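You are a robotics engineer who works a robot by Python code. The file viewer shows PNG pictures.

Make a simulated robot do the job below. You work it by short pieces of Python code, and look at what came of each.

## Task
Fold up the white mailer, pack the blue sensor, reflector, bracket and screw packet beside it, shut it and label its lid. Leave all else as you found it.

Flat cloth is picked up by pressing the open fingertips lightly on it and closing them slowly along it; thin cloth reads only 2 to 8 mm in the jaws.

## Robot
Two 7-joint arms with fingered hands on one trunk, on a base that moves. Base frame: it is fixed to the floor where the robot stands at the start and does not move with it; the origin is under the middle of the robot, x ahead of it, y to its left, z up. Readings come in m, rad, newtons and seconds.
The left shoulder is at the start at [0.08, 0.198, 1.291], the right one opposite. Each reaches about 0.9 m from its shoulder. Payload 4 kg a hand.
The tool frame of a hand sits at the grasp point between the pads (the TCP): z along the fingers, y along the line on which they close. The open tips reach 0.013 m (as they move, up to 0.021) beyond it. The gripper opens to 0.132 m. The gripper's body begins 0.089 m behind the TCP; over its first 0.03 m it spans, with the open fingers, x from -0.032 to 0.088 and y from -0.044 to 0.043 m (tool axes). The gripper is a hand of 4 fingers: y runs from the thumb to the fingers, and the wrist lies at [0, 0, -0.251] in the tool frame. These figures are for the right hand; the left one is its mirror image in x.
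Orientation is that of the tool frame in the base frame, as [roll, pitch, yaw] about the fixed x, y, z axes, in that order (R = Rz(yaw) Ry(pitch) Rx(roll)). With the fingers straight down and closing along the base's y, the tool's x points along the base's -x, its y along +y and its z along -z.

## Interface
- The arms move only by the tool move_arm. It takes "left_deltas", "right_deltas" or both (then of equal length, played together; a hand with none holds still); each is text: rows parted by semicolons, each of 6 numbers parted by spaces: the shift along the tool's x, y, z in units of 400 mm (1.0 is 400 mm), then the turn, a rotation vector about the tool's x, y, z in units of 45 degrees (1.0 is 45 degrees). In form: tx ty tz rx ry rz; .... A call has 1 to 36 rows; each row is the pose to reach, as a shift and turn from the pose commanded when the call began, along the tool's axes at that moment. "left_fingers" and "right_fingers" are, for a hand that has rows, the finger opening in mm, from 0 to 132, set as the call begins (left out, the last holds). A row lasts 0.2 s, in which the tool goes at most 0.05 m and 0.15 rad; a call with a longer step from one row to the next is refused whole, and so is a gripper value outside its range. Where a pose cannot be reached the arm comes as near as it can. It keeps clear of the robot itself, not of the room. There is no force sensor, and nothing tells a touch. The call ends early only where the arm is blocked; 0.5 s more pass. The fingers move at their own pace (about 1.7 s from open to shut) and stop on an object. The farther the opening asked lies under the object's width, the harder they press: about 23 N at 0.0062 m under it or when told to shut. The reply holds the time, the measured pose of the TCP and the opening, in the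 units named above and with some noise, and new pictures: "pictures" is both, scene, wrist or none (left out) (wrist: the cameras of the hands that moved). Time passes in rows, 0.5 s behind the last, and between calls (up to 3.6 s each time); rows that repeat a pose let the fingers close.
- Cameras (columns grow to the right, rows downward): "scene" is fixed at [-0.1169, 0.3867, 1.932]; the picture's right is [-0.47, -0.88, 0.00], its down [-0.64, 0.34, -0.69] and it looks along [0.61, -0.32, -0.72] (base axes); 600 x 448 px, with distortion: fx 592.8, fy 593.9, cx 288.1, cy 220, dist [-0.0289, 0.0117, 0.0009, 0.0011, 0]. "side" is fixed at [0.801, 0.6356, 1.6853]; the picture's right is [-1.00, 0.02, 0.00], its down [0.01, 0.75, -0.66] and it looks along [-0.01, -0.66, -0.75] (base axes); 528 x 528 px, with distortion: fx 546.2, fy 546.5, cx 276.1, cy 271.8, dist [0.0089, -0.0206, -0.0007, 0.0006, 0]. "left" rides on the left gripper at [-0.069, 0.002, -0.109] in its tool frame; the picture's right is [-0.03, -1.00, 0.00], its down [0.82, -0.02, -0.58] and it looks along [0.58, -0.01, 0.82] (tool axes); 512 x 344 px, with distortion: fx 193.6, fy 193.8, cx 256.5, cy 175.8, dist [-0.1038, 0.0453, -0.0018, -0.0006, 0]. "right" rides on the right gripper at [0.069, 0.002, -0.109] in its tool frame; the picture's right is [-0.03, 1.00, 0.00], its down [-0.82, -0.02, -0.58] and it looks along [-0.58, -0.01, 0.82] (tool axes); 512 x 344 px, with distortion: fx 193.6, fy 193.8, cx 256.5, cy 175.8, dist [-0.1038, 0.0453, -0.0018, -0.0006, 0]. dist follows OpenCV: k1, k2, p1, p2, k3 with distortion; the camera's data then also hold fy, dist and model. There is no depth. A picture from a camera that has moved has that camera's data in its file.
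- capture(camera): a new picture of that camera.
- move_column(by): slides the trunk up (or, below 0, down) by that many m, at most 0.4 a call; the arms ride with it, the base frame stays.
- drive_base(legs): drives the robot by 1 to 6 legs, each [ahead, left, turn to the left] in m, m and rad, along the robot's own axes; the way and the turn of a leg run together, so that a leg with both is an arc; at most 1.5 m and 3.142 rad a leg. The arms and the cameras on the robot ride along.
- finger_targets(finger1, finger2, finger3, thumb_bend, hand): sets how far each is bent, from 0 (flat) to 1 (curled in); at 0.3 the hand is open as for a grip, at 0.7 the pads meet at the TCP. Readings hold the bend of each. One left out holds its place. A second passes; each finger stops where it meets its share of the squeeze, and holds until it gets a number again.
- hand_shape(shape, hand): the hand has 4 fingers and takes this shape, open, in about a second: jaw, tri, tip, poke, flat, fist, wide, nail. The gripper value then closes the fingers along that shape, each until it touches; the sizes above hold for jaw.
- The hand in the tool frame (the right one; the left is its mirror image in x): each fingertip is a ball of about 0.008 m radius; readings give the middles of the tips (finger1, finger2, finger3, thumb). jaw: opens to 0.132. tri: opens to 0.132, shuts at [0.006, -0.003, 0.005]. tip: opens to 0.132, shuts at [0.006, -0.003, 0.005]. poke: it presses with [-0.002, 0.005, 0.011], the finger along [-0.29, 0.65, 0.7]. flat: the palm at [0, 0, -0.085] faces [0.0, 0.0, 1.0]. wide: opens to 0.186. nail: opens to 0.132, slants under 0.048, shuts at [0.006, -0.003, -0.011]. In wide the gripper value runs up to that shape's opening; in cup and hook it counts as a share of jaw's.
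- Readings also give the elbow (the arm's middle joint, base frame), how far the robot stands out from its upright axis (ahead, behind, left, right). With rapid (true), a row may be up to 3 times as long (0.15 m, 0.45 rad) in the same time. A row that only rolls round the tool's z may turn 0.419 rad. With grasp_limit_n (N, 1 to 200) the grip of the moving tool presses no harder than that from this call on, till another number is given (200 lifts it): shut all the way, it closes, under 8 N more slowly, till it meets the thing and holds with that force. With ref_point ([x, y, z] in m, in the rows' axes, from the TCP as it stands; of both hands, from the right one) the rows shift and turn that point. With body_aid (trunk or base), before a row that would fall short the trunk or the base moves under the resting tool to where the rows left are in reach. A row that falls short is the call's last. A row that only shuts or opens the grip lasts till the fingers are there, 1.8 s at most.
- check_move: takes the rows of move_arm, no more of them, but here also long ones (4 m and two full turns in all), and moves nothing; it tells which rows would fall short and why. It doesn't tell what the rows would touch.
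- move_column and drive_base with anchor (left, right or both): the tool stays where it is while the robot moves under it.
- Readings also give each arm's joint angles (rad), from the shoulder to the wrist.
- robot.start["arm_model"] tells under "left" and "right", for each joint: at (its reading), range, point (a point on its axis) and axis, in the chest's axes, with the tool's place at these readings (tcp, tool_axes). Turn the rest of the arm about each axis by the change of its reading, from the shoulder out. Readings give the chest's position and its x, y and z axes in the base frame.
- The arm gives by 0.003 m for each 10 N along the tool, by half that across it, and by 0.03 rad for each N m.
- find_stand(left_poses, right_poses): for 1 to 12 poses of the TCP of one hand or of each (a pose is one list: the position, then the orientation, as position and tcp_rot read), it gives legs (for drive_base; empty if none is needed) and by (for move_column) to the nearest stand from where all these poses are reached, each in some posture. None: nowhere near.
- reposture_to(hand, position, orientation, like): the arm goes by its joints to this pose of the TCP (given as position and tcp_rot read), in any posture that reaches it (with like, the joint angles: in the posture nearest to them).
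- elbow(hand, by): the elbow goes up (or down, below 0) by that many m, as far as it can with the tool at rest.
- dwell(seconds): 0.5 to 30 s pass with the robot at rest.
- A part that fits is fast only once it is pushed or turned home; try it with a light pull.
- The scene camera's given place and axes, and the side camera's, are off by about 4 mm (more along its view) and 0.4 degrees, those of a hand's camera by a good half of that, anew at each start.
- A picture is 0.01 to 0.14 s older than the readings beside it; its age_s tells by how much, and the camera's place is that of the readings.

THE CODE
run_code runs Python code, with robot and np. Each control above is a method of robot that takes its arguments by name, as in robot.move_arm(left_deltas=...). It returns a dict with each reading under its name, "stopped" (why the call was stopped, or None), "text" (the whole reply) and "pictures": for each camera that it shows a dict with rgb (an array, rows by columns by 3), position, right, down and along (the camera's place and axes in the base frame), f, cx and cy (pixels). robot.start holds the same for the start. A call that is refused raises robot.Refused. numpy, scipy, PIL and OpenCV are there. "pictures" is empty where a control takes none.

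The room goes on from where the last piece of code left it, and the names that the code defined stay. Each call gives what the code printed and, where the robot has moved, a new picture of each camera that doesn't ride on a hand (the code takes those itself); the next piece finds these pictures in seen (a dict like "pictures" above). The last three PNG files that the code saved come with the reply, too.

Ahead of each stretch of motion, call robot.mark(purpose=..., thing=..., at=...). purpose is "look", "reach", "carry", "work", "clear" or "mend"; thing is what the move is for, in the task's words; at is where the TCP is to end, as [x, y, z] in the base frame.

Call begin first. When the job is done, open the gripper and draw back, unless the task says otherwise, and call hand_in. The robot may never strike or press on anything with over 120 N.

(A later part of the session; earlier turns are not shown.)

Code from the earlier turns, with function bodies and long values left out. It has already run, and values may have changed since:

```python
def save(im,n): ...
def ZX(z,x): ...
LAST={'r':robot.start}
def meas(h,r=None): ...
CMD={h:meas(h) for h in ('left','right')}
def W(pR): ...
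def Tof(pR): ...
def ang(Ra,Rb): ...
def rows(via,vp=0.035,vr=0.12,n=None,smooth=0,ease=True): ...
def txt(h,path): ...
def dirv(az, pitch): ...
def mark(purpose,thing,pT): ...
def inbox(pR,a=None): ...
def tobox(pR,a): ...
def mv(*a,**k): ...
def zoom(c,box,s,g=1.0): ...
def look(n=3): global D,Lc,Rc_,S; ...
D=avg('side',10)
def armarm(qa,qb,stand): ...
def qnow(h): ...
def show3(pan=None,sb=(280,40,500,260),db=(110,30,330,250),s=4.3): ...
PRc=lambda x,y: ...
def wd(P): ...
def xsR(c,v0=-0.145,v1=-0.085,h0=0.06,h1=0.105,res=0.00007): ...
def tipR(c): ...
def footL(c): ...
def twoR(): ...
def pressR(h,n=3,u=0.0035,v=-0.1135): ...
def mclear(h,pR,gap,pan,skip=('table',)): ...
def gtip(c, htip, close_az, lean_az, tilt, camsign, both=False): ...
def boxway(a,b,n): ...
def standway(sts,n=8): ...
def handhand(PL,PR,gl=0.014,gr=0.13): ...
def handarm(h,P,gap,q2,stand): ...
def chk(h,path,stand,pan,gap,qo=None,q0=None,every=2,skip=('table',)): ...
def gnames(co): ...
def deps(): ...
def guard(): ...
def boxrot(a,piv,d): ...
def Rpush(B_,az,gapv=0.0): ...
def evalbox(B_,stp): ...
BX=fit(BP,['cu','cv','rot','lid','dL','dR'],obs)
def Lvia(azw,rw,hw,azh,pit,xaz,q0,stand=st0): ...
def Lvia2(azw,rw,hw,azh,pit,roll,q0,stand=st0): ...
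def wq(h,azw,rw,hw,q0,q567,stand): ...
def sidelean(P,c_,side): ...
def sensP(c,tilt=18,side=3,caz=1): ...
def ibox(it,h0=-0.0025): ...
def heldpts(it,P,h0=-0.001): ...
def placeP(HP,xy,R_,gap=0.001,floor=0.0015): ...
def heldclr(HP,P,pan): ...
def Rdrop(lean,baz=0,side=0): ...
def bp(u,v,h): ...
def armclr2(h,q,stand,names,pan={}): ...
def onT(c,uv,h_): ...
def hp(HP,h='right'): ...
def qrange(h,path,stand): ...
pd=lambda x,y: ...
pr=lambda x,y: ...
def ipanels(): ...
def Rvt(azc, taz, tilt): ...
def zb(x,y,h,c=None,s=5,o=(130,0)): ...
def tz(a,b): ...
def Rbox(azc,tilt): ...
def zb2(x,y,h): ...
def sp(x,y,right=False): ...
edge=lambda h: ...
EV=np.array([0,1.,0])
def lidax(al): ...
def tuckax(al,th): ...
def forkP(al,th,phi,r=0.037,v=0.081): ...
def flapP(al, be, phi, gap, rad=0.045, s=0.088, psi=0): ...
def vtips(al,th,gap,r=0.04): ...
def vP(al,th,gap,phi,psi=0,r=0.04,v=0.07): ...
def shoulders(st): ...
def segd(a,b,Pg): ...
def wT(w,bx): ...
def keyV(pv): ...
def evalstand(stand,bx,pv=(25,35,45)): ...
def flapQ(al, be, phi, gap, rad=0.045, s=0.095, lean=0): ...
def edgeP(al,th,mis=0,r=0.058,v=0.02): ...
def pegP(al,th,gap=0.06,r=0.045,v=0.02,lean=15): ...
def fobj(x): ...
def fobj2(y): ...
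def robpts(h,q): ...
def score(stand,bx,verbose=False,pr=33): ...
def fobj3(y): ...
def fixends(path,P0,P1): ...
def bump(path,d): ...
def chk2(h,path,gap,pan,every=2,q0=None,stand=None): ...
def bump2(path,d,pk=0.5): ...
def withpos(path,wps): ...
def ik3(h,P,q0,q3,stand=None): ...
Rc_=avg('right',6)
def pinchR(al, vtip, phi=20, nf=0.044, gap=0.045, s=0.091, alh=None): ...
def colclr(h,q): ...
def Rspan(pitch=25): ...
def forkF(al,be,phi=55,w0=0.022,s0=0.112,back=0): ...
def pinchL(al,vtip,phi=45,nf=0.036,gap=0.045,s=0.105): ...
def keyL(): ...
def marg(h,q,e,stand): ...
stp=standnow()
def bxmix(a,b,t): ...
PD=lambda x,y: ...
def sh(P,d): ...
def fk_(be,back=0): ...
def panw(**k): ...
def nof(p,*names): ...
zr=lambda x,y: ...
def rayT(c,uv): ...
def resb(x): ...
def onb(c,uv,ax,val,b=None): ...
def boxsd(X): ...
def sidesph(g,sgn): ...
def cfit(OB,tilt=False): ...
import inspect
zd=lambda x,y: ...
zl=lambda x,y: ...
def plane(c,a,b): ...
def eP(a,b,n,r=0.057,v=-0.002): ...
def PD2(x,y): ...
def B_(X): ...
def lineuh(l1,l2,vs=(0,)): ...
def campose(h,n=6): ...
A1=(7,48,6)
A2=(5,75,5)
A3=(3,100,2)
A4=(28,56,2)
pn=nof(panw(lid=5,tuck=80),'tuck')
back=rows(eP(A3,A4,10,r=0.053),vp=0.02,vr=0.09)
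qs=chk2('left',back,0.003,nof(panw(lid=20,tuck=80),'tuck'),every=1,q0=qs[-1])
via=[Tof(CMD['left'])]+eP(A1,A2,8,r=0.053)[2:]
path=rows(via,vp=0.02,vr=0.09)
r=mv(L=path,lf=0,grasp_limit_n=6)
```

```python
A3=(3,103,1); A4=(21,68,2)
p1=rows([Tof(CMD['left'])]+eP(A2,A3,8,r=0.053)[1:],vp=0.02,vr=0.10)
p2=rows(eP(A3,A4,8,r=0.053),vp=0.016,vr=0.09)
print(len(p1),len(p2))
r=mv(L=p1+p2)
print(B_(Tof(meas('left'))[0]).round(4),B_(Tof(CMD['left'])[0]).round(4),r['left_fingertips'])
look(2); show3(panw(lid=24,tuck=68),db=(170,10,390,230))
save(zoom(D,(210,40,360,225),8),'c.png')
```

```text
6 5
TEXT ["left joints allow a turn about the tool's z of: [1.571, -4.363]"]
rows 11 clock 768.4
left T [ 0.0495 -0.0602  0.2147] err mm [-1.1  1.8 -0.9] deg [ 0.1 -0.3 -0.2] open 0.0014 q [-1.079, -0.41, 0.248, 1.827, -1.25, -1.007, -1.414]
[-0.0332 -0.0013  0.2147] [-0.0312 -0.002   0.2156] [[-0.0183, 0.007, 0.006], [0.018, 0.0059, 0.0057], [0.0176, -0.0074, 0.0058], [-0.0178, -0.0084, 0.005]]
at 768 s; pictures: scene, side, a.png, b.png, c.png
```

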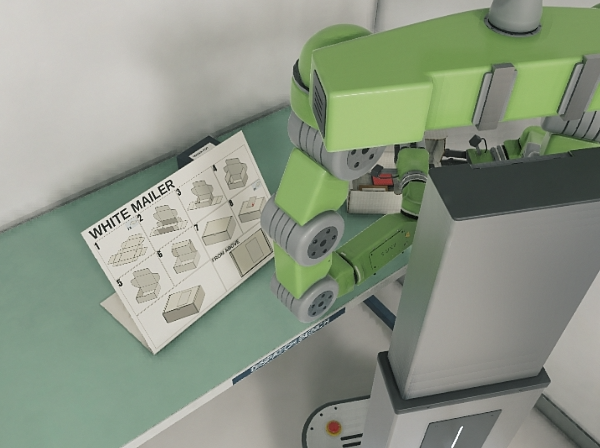

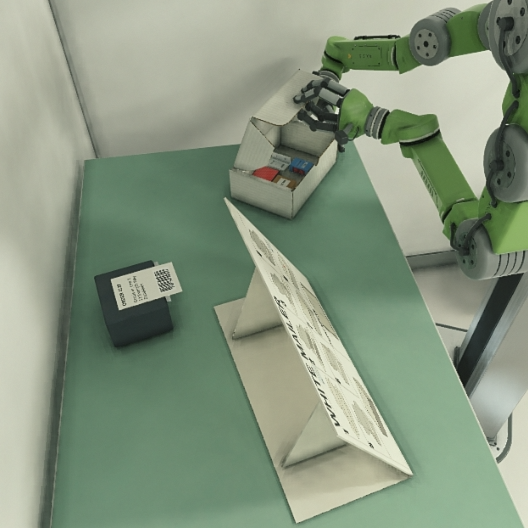

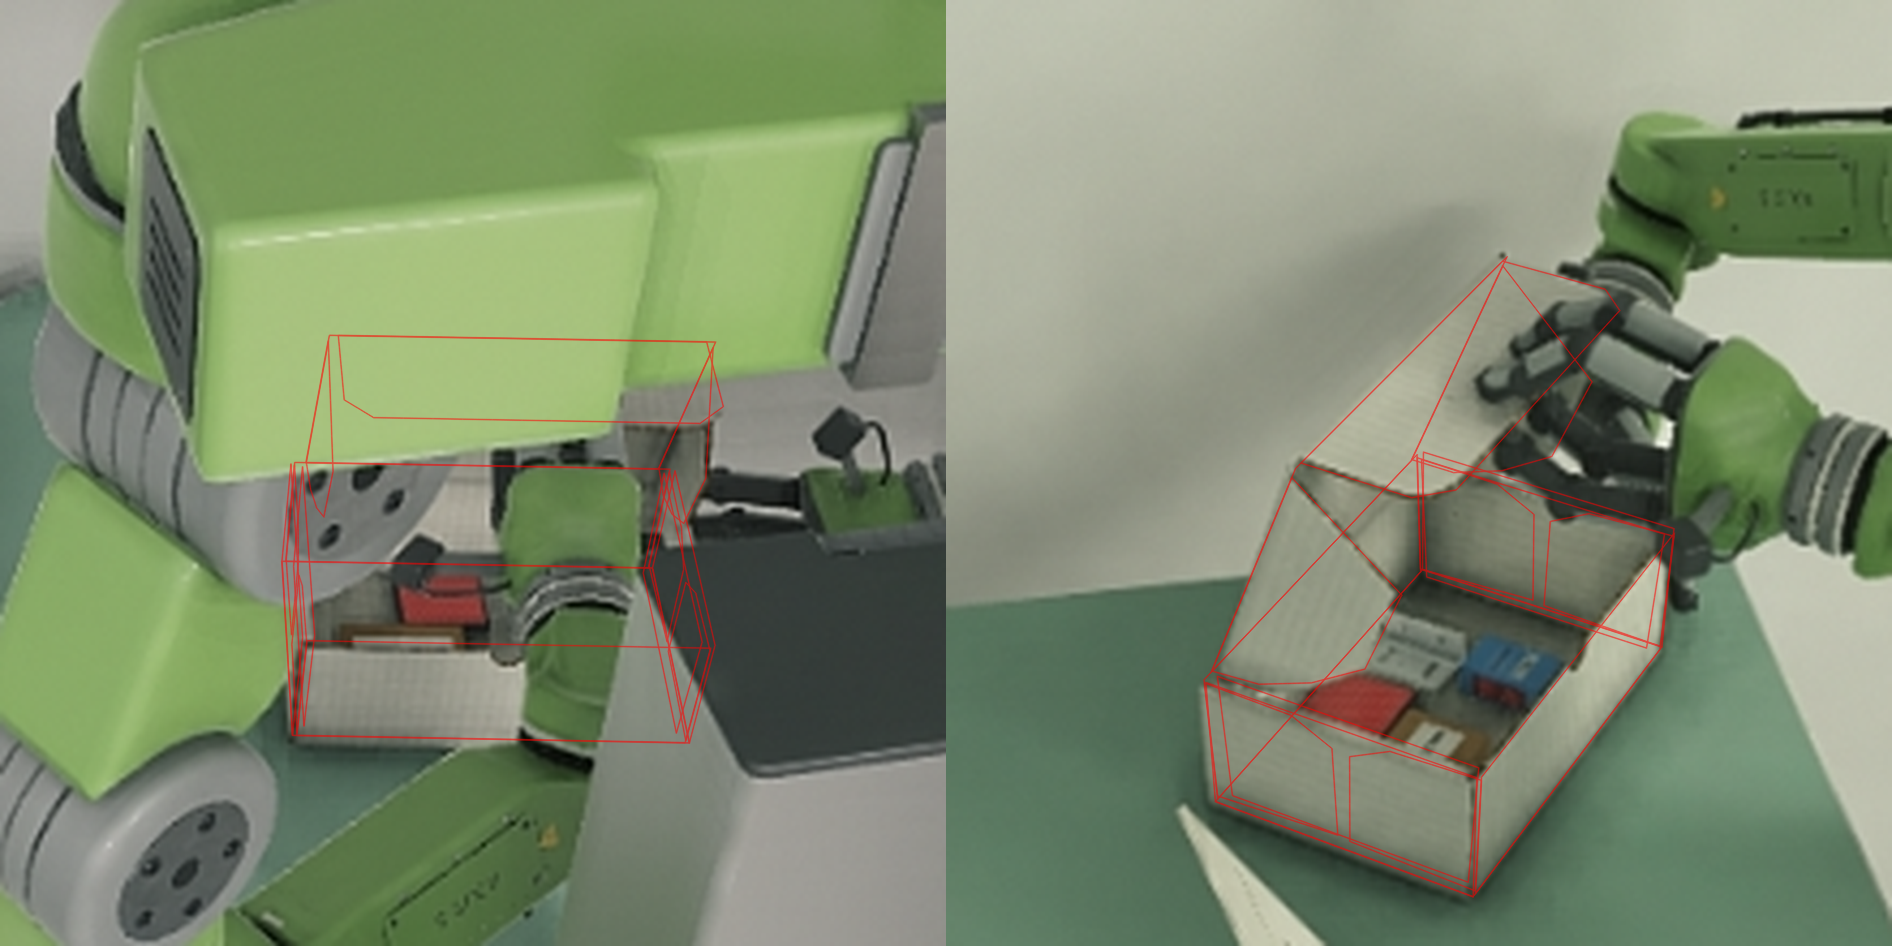

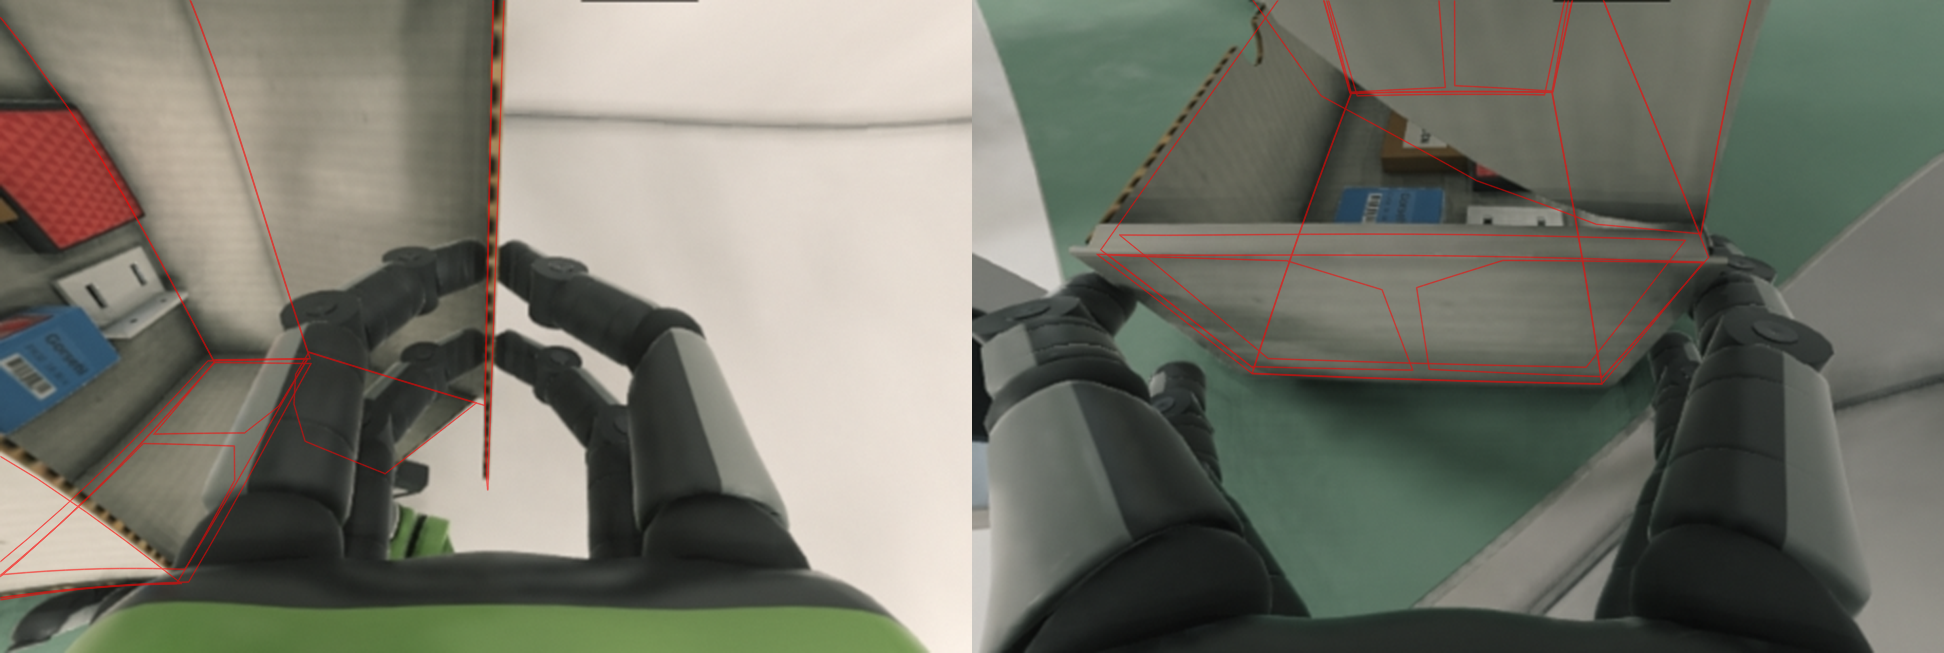

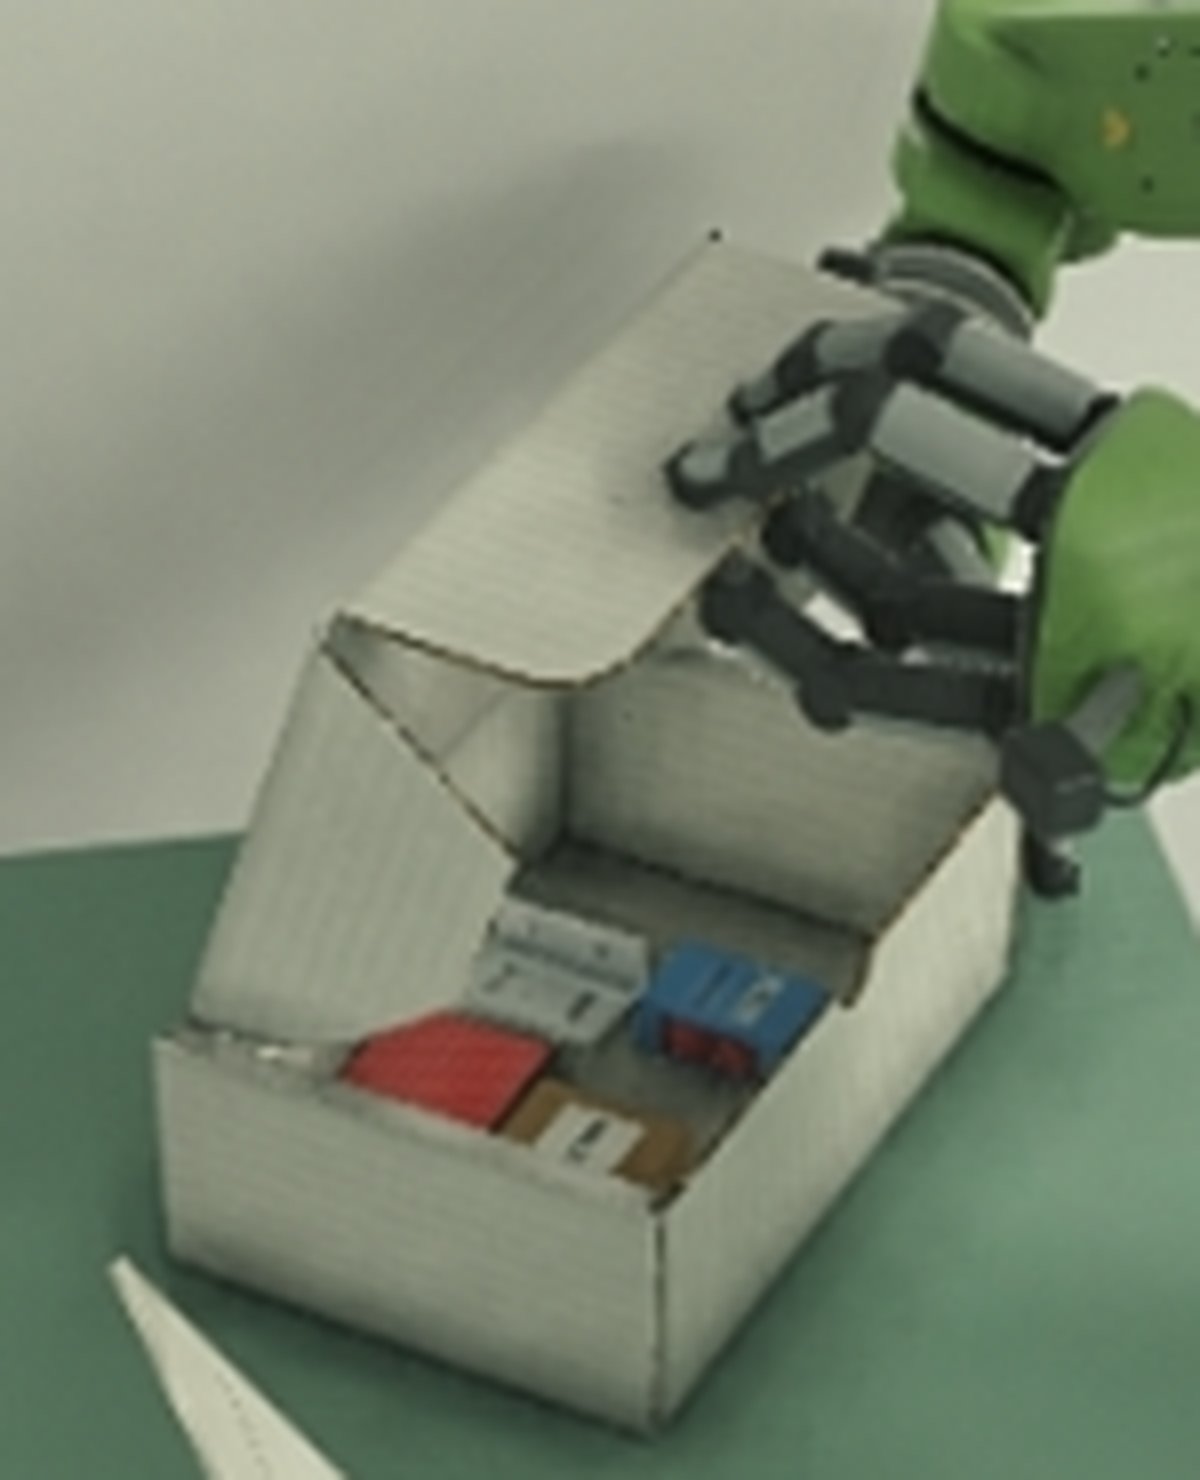

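```python
A5=(31,57,2)
path=rows(eP(A4,A5,8,r=0.053),vp=0.010,vr=0.09); print(len(path))
mark('work','white mailer: lid',path[-1][0])
r=mv(L=path)
print(B_(Tof(meas('left'))[0]).round(4),B_(Tof(CMD['left'])[0]).round(4),r['left_fingertips'])
look(3); show3(panw(lid=34,tuck=57),db=(170,10,390,230))
save(np.hstack([zoom(D,(215,110,315,225),9),zoom(Rc_,(300,60,440,221),6.43)[:1035]]),'c.png')
```

```text
5
TEXT ["left joints allow a turn about the tool's z of: [1.745, -4.363]"]
rows 5 clock 769.7
left T [ 0.0309 -0.0453  0.204 ] err mm [-2.1  1.9 -1.4] deg [ 0.2 -0.3  0.2] open 0.0012 q [-1.161, -0.443, 0.237, 1.845, -1.225, -1.115, -1.358]
[-0.057  -0.0019  0.204 ] [-0.0542 -0.002   0.2054] [[-0.0183, 0.007, 0.006], [0.018, 0.0059, 0.0057], [0.0176, -0.0074, 0.0058], [-0.0179, -0.0072, 0.005]]
at 770 s; pictures: scene, side, a.png, b.png, c.png
```

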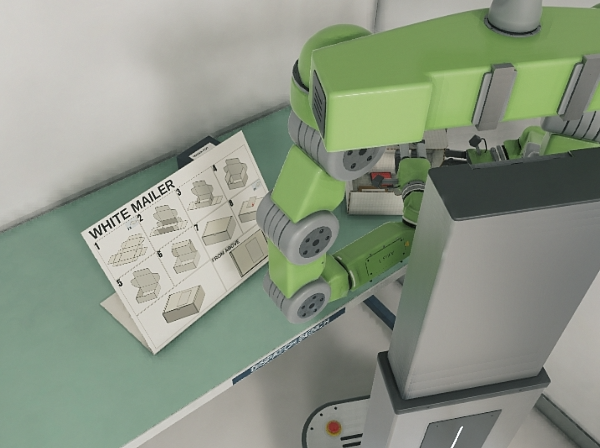

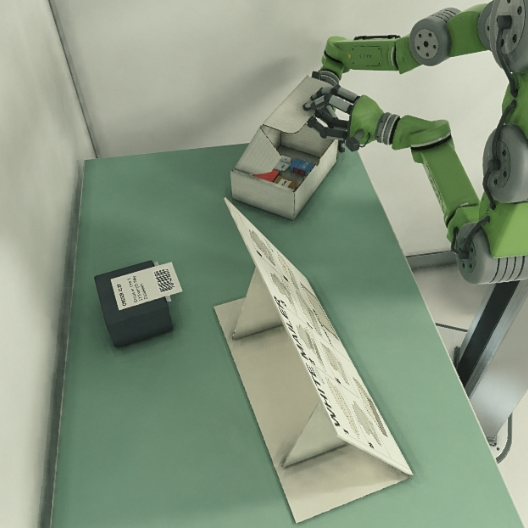

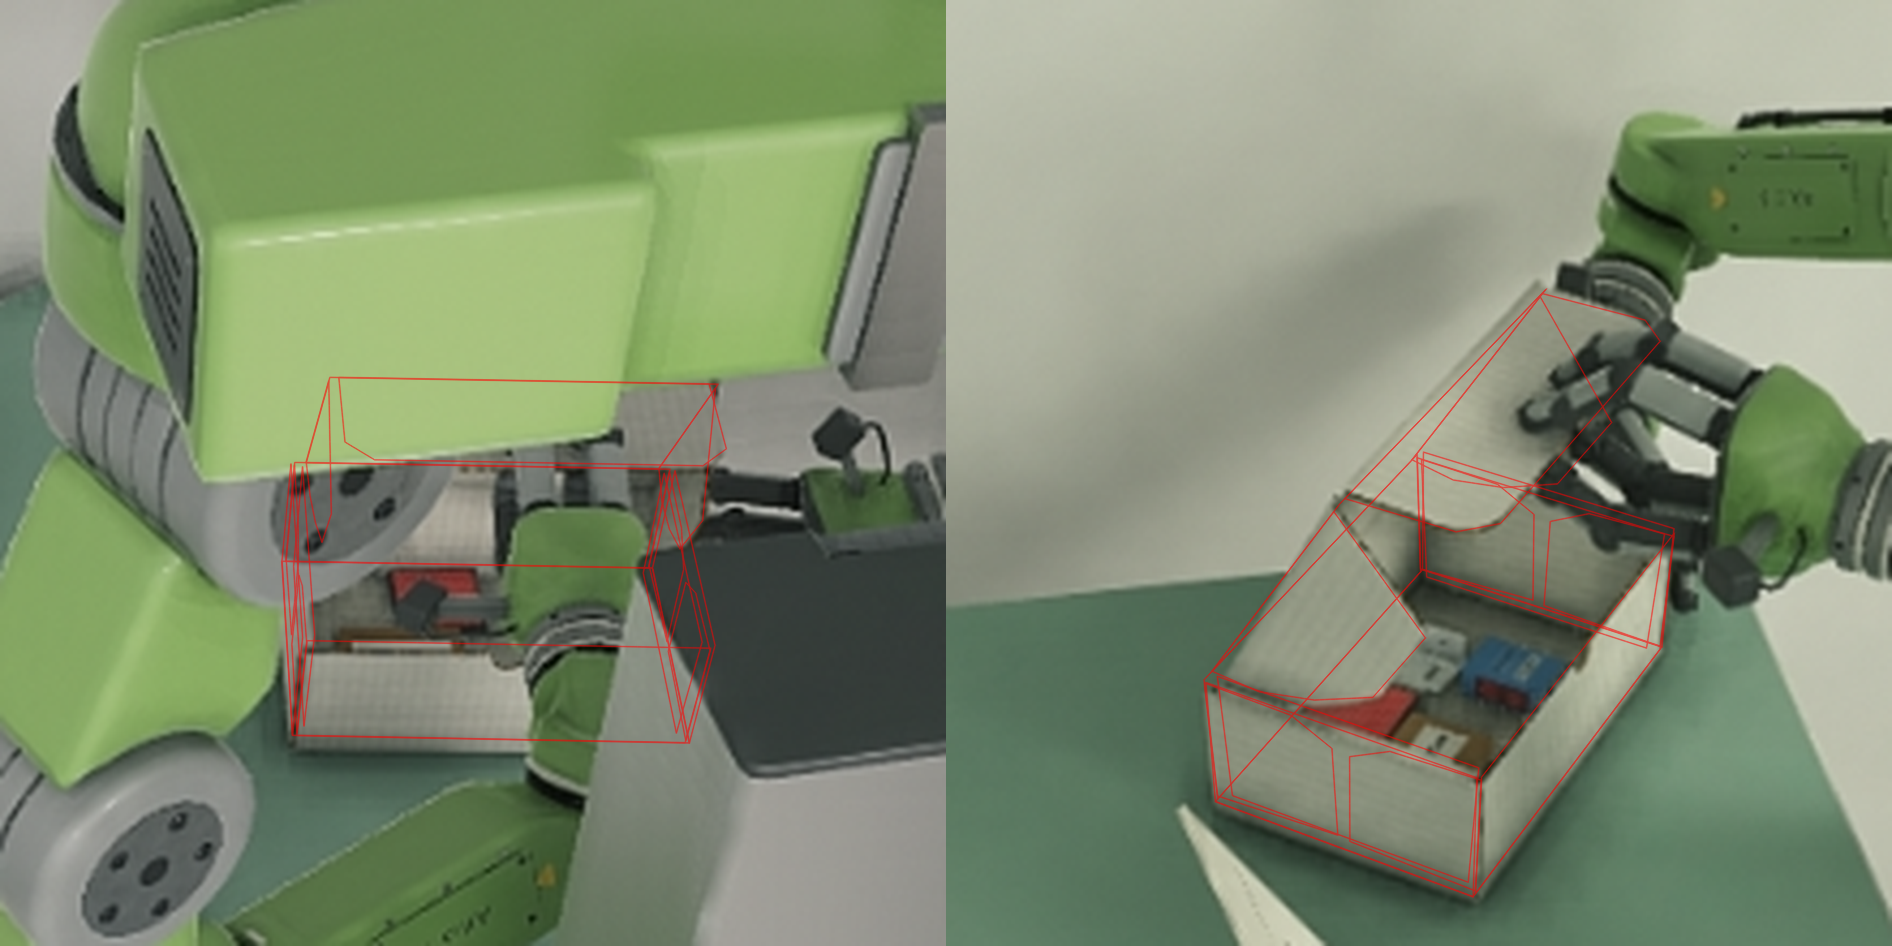

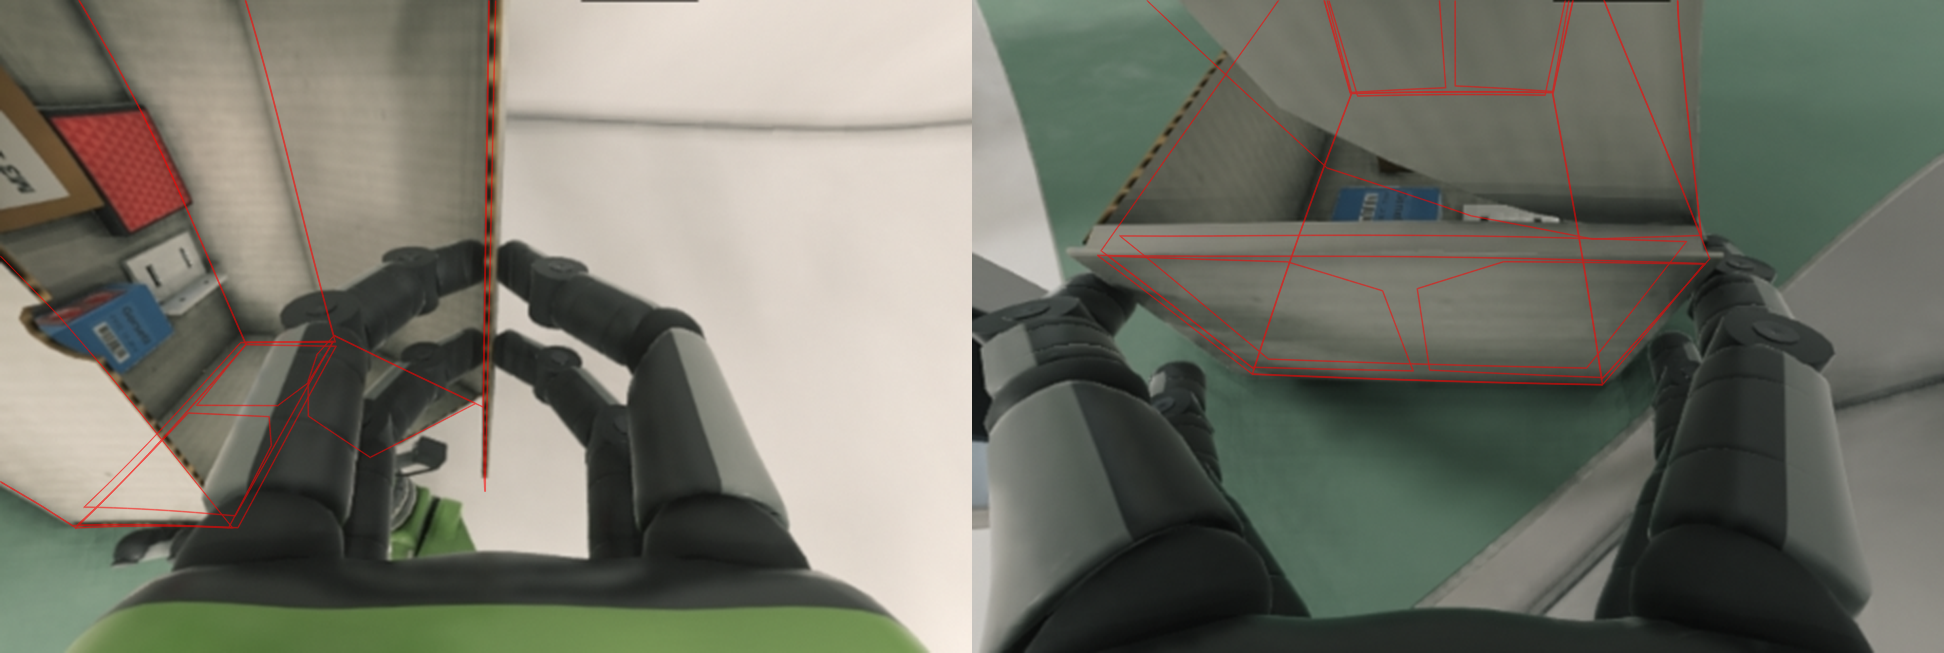

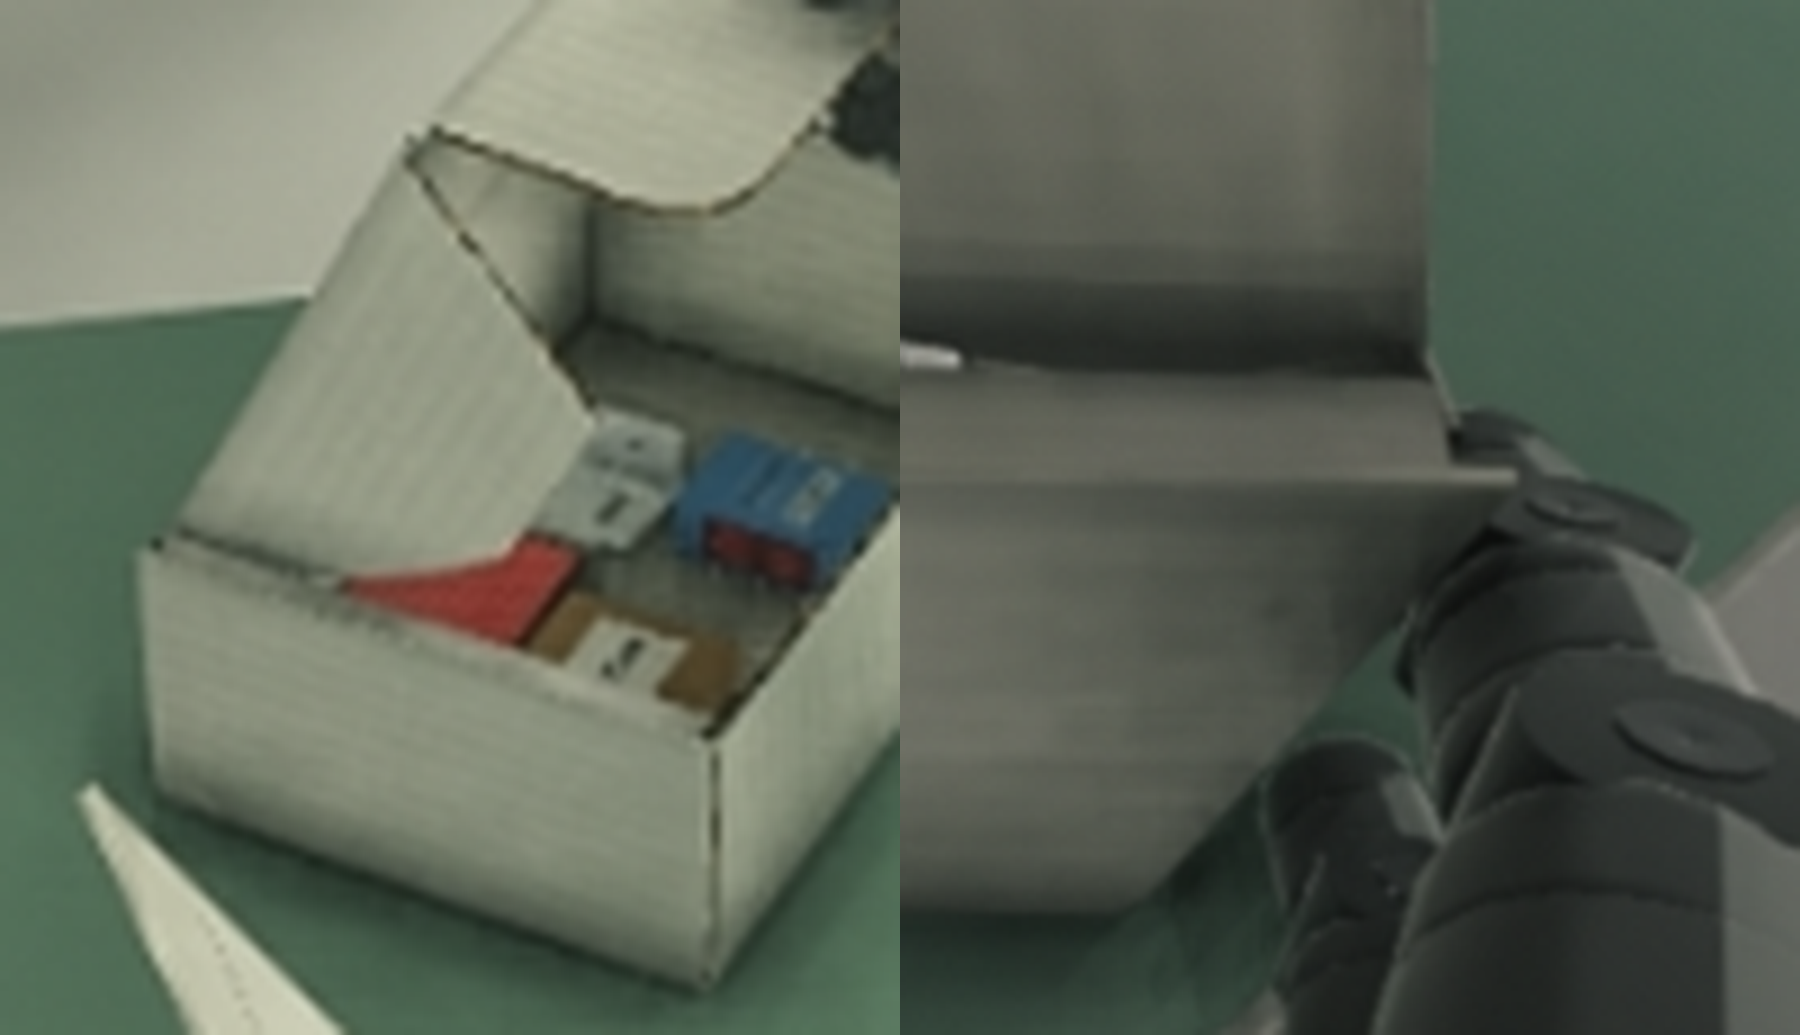

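```python
zc=lambda x,y:(215+(x+0.5)/9-0.5,110+(y+0.5)/9-0.5)
OB=[(D,zc(139,549),(1,1,1)),(D,zc(711,738),(-1,1,1)),(D,zc(706,990),(-1,1,0)),(D,zc(156,792),(1,1,0)),(D,PD2(1663,650),(-1,-1,0)),
    (Rc_,PRc(1067,250),(-1,-1,1)),(Rc_,PRc(1724,256),(1,-1,1))]
x=cfit(OB); BX.update(cu=x[0],cv=x[1],rot=x[2])
def ftP(u,h,thh,v,gap=0.06):
    R_=ZX(dirv(0,90-thh),-EV); y=R_[:,1]*np.sign(R_[0,1]*np.cos(np.radians(thh))+R_[2,1]*np.sin(np.radians(thh)))
    return np.array([u,v,h])+y*(gap/2+0.008)-R_[:,2]*0.005,R_
b0=tobox(Tof(CMD['left']),BX); print(b0[0],ang(b0[1],ftP(0,0,90,0)[1]))
VP=-0.065
via=[b0,ftP(-0.058,0.185,85,-0.004),ftP(-0.068,0.232,62,-0.022),ftP(-0.048,0.266,36,-0.048),ftP(-0.022,0.262,16,VP)]
path=[inbox(b0)]*1+rows([inbox(p) for p in via],vp=0.03,vr=0.12,smooth=2); print(len(path))
qs=chk2('left',path,0.06,panw(lid=19,tuck=55),every=1)
st=[(17,55,0.058),(30,62,0.056),(42,76,0.052),(51,92,0.049),(58,103,0.047),(66,104,0.046)]
pg=[inbox(pegP(a,t,0.06,r_,VP,16)) for a,t,r_ in st]
qs2=chk2('left',pg,0.06,[panw(lid=a+3,tuck=t) for a,t,_ in st],every=1,q0=qs[-1])
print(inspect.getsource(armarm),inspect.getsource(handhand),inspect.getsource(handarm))
```

```text
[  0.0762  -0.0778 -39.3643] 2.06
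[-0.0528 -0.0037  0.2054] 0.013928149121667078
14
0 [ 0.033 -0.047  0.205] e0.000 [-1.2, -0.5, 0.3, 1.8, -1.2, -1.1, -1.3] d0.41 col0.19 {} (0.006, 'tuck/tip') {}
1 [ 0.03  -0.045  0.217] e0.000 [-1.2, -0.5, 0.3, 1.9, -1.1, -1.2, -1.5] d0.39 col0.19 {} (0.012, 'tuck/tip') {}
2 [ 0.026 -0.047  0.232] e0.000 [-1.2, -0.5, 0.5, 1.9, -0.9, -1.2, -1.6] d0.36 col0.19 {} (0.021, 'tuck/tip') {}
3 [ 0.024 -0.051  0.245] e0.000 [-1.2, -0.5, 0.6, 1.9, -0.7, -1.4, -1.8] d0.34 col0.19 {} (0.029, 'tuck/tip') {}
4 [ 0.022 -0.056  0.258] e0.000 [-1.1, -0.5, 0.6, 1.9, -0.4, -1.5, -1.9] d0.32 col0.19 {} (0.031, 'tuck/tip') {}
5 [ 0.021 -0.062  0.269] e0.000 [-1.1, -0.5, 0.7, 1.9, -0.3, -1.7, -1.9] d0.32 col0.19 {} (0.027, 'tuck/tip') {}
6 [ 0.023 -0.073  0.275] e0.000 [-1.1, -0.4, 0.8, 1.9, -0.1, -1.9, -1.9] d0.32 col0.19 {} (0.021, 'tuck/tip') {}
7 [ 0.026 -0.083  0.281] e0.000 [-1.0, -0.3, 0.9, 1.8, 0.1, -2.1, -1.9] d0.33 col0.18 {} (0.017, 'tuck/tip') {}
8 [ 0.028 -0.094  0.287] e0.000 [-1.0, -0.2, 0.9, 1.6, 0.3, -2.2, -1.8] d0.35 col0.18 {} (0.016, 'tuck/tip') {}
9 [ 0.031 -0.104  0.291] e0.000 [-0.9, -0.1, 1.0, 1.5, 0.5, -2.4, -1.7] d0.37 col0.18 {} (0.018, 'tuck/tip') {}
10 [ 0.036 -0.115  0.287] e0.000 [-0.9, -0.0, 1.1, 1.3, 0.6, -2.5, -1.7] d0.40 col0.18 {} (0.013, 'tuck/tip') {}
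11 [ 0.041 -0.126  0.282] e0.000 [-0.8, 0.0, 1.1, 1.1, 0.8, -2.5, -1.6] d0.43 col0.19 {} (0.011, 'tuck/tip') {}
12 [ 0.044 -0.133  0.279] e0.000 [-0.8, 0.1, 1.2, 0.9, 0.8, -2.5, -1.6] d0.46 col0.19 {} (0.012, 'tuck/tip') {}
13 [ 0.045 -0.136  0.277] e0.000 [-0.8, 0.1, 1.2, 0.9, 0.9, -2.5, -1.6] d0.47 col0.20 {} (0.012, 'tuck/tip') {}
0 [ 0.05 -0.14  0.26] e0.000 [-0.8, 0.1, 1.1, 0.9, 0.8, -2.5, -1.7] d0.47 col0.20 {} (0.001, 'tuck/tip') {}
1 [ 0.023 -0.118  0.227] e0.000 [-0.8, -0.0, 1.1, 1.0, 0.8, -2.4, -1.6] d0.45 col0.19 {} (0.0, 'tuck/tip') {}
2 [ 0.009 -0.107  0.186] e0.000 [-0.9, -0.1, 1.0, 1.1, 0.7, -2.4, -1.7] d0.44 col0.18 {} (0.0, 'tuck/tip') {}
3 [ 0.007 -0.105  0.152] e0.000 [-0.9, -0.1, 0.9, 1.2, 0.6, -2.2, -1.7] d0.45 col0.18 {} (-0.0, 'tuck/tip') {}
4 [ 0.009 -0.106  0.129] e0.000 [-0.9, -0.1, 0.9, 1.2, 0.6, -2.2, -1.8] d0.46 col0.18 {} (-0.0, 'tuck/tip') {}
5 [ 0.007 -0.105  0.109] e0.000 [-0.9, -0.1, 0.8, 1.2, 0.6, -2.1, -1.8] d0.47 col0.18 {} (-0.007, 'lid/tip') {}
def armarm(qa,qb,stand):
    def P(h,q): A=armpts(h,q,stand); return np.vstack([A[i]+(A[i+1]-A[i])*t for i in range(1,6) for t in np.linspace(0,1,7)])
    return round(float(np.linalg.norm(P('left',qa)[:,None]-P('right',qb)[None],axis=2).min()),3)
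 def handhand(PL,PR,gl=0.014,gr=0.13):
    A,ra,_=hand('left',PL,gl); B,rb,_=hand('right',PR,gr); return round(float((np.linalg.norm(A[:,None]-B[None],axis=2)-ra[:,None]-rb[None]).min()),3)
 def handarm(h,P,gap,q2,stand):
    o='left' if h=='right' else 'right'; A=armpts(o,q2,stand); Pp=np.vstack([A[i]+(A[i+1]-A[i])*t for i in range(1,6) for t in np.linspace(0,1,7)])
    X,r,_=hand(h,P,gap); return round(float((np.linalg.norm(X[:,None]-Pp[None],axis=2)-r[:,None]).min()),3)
at 770 s; pictures: none, as the robot has not moved
```

```python
print(handhand(pg[-1],Tof(CMD['right']),0.06,0.167),handarm('left',pg[-1],0.06,qnow('right'),stp),armarm(qs2[-1],qnow('right'),stp))
mark('reach','white mailer: tuck flap',path[-1][0])
r=mv(L=path,lf=60,grasp_limit_n=200)
look(3); show3(panw(lid=19,tuck=55),db=(170,10,390,230))
save(zoom(D,(210,40,360,225),8),'c.png')
```

```text
0.031 0.172 0.219
TEXT ["left joints allow a turn about the tool's z of: [1.571, -4.712]"]
rows 14 clock 774.2
left T [ 0.0437 -0.1347  0.2773] err mm [-1.4  1.7  0. ] deg [0.3 0.1 0.1] open 0.0599 q [-0.791, 0.166, 1.066, 1.0, 0.937, -2.651, -1.532]
at 774 s; pictures: scene, side, a.png, b.png, c.png
```

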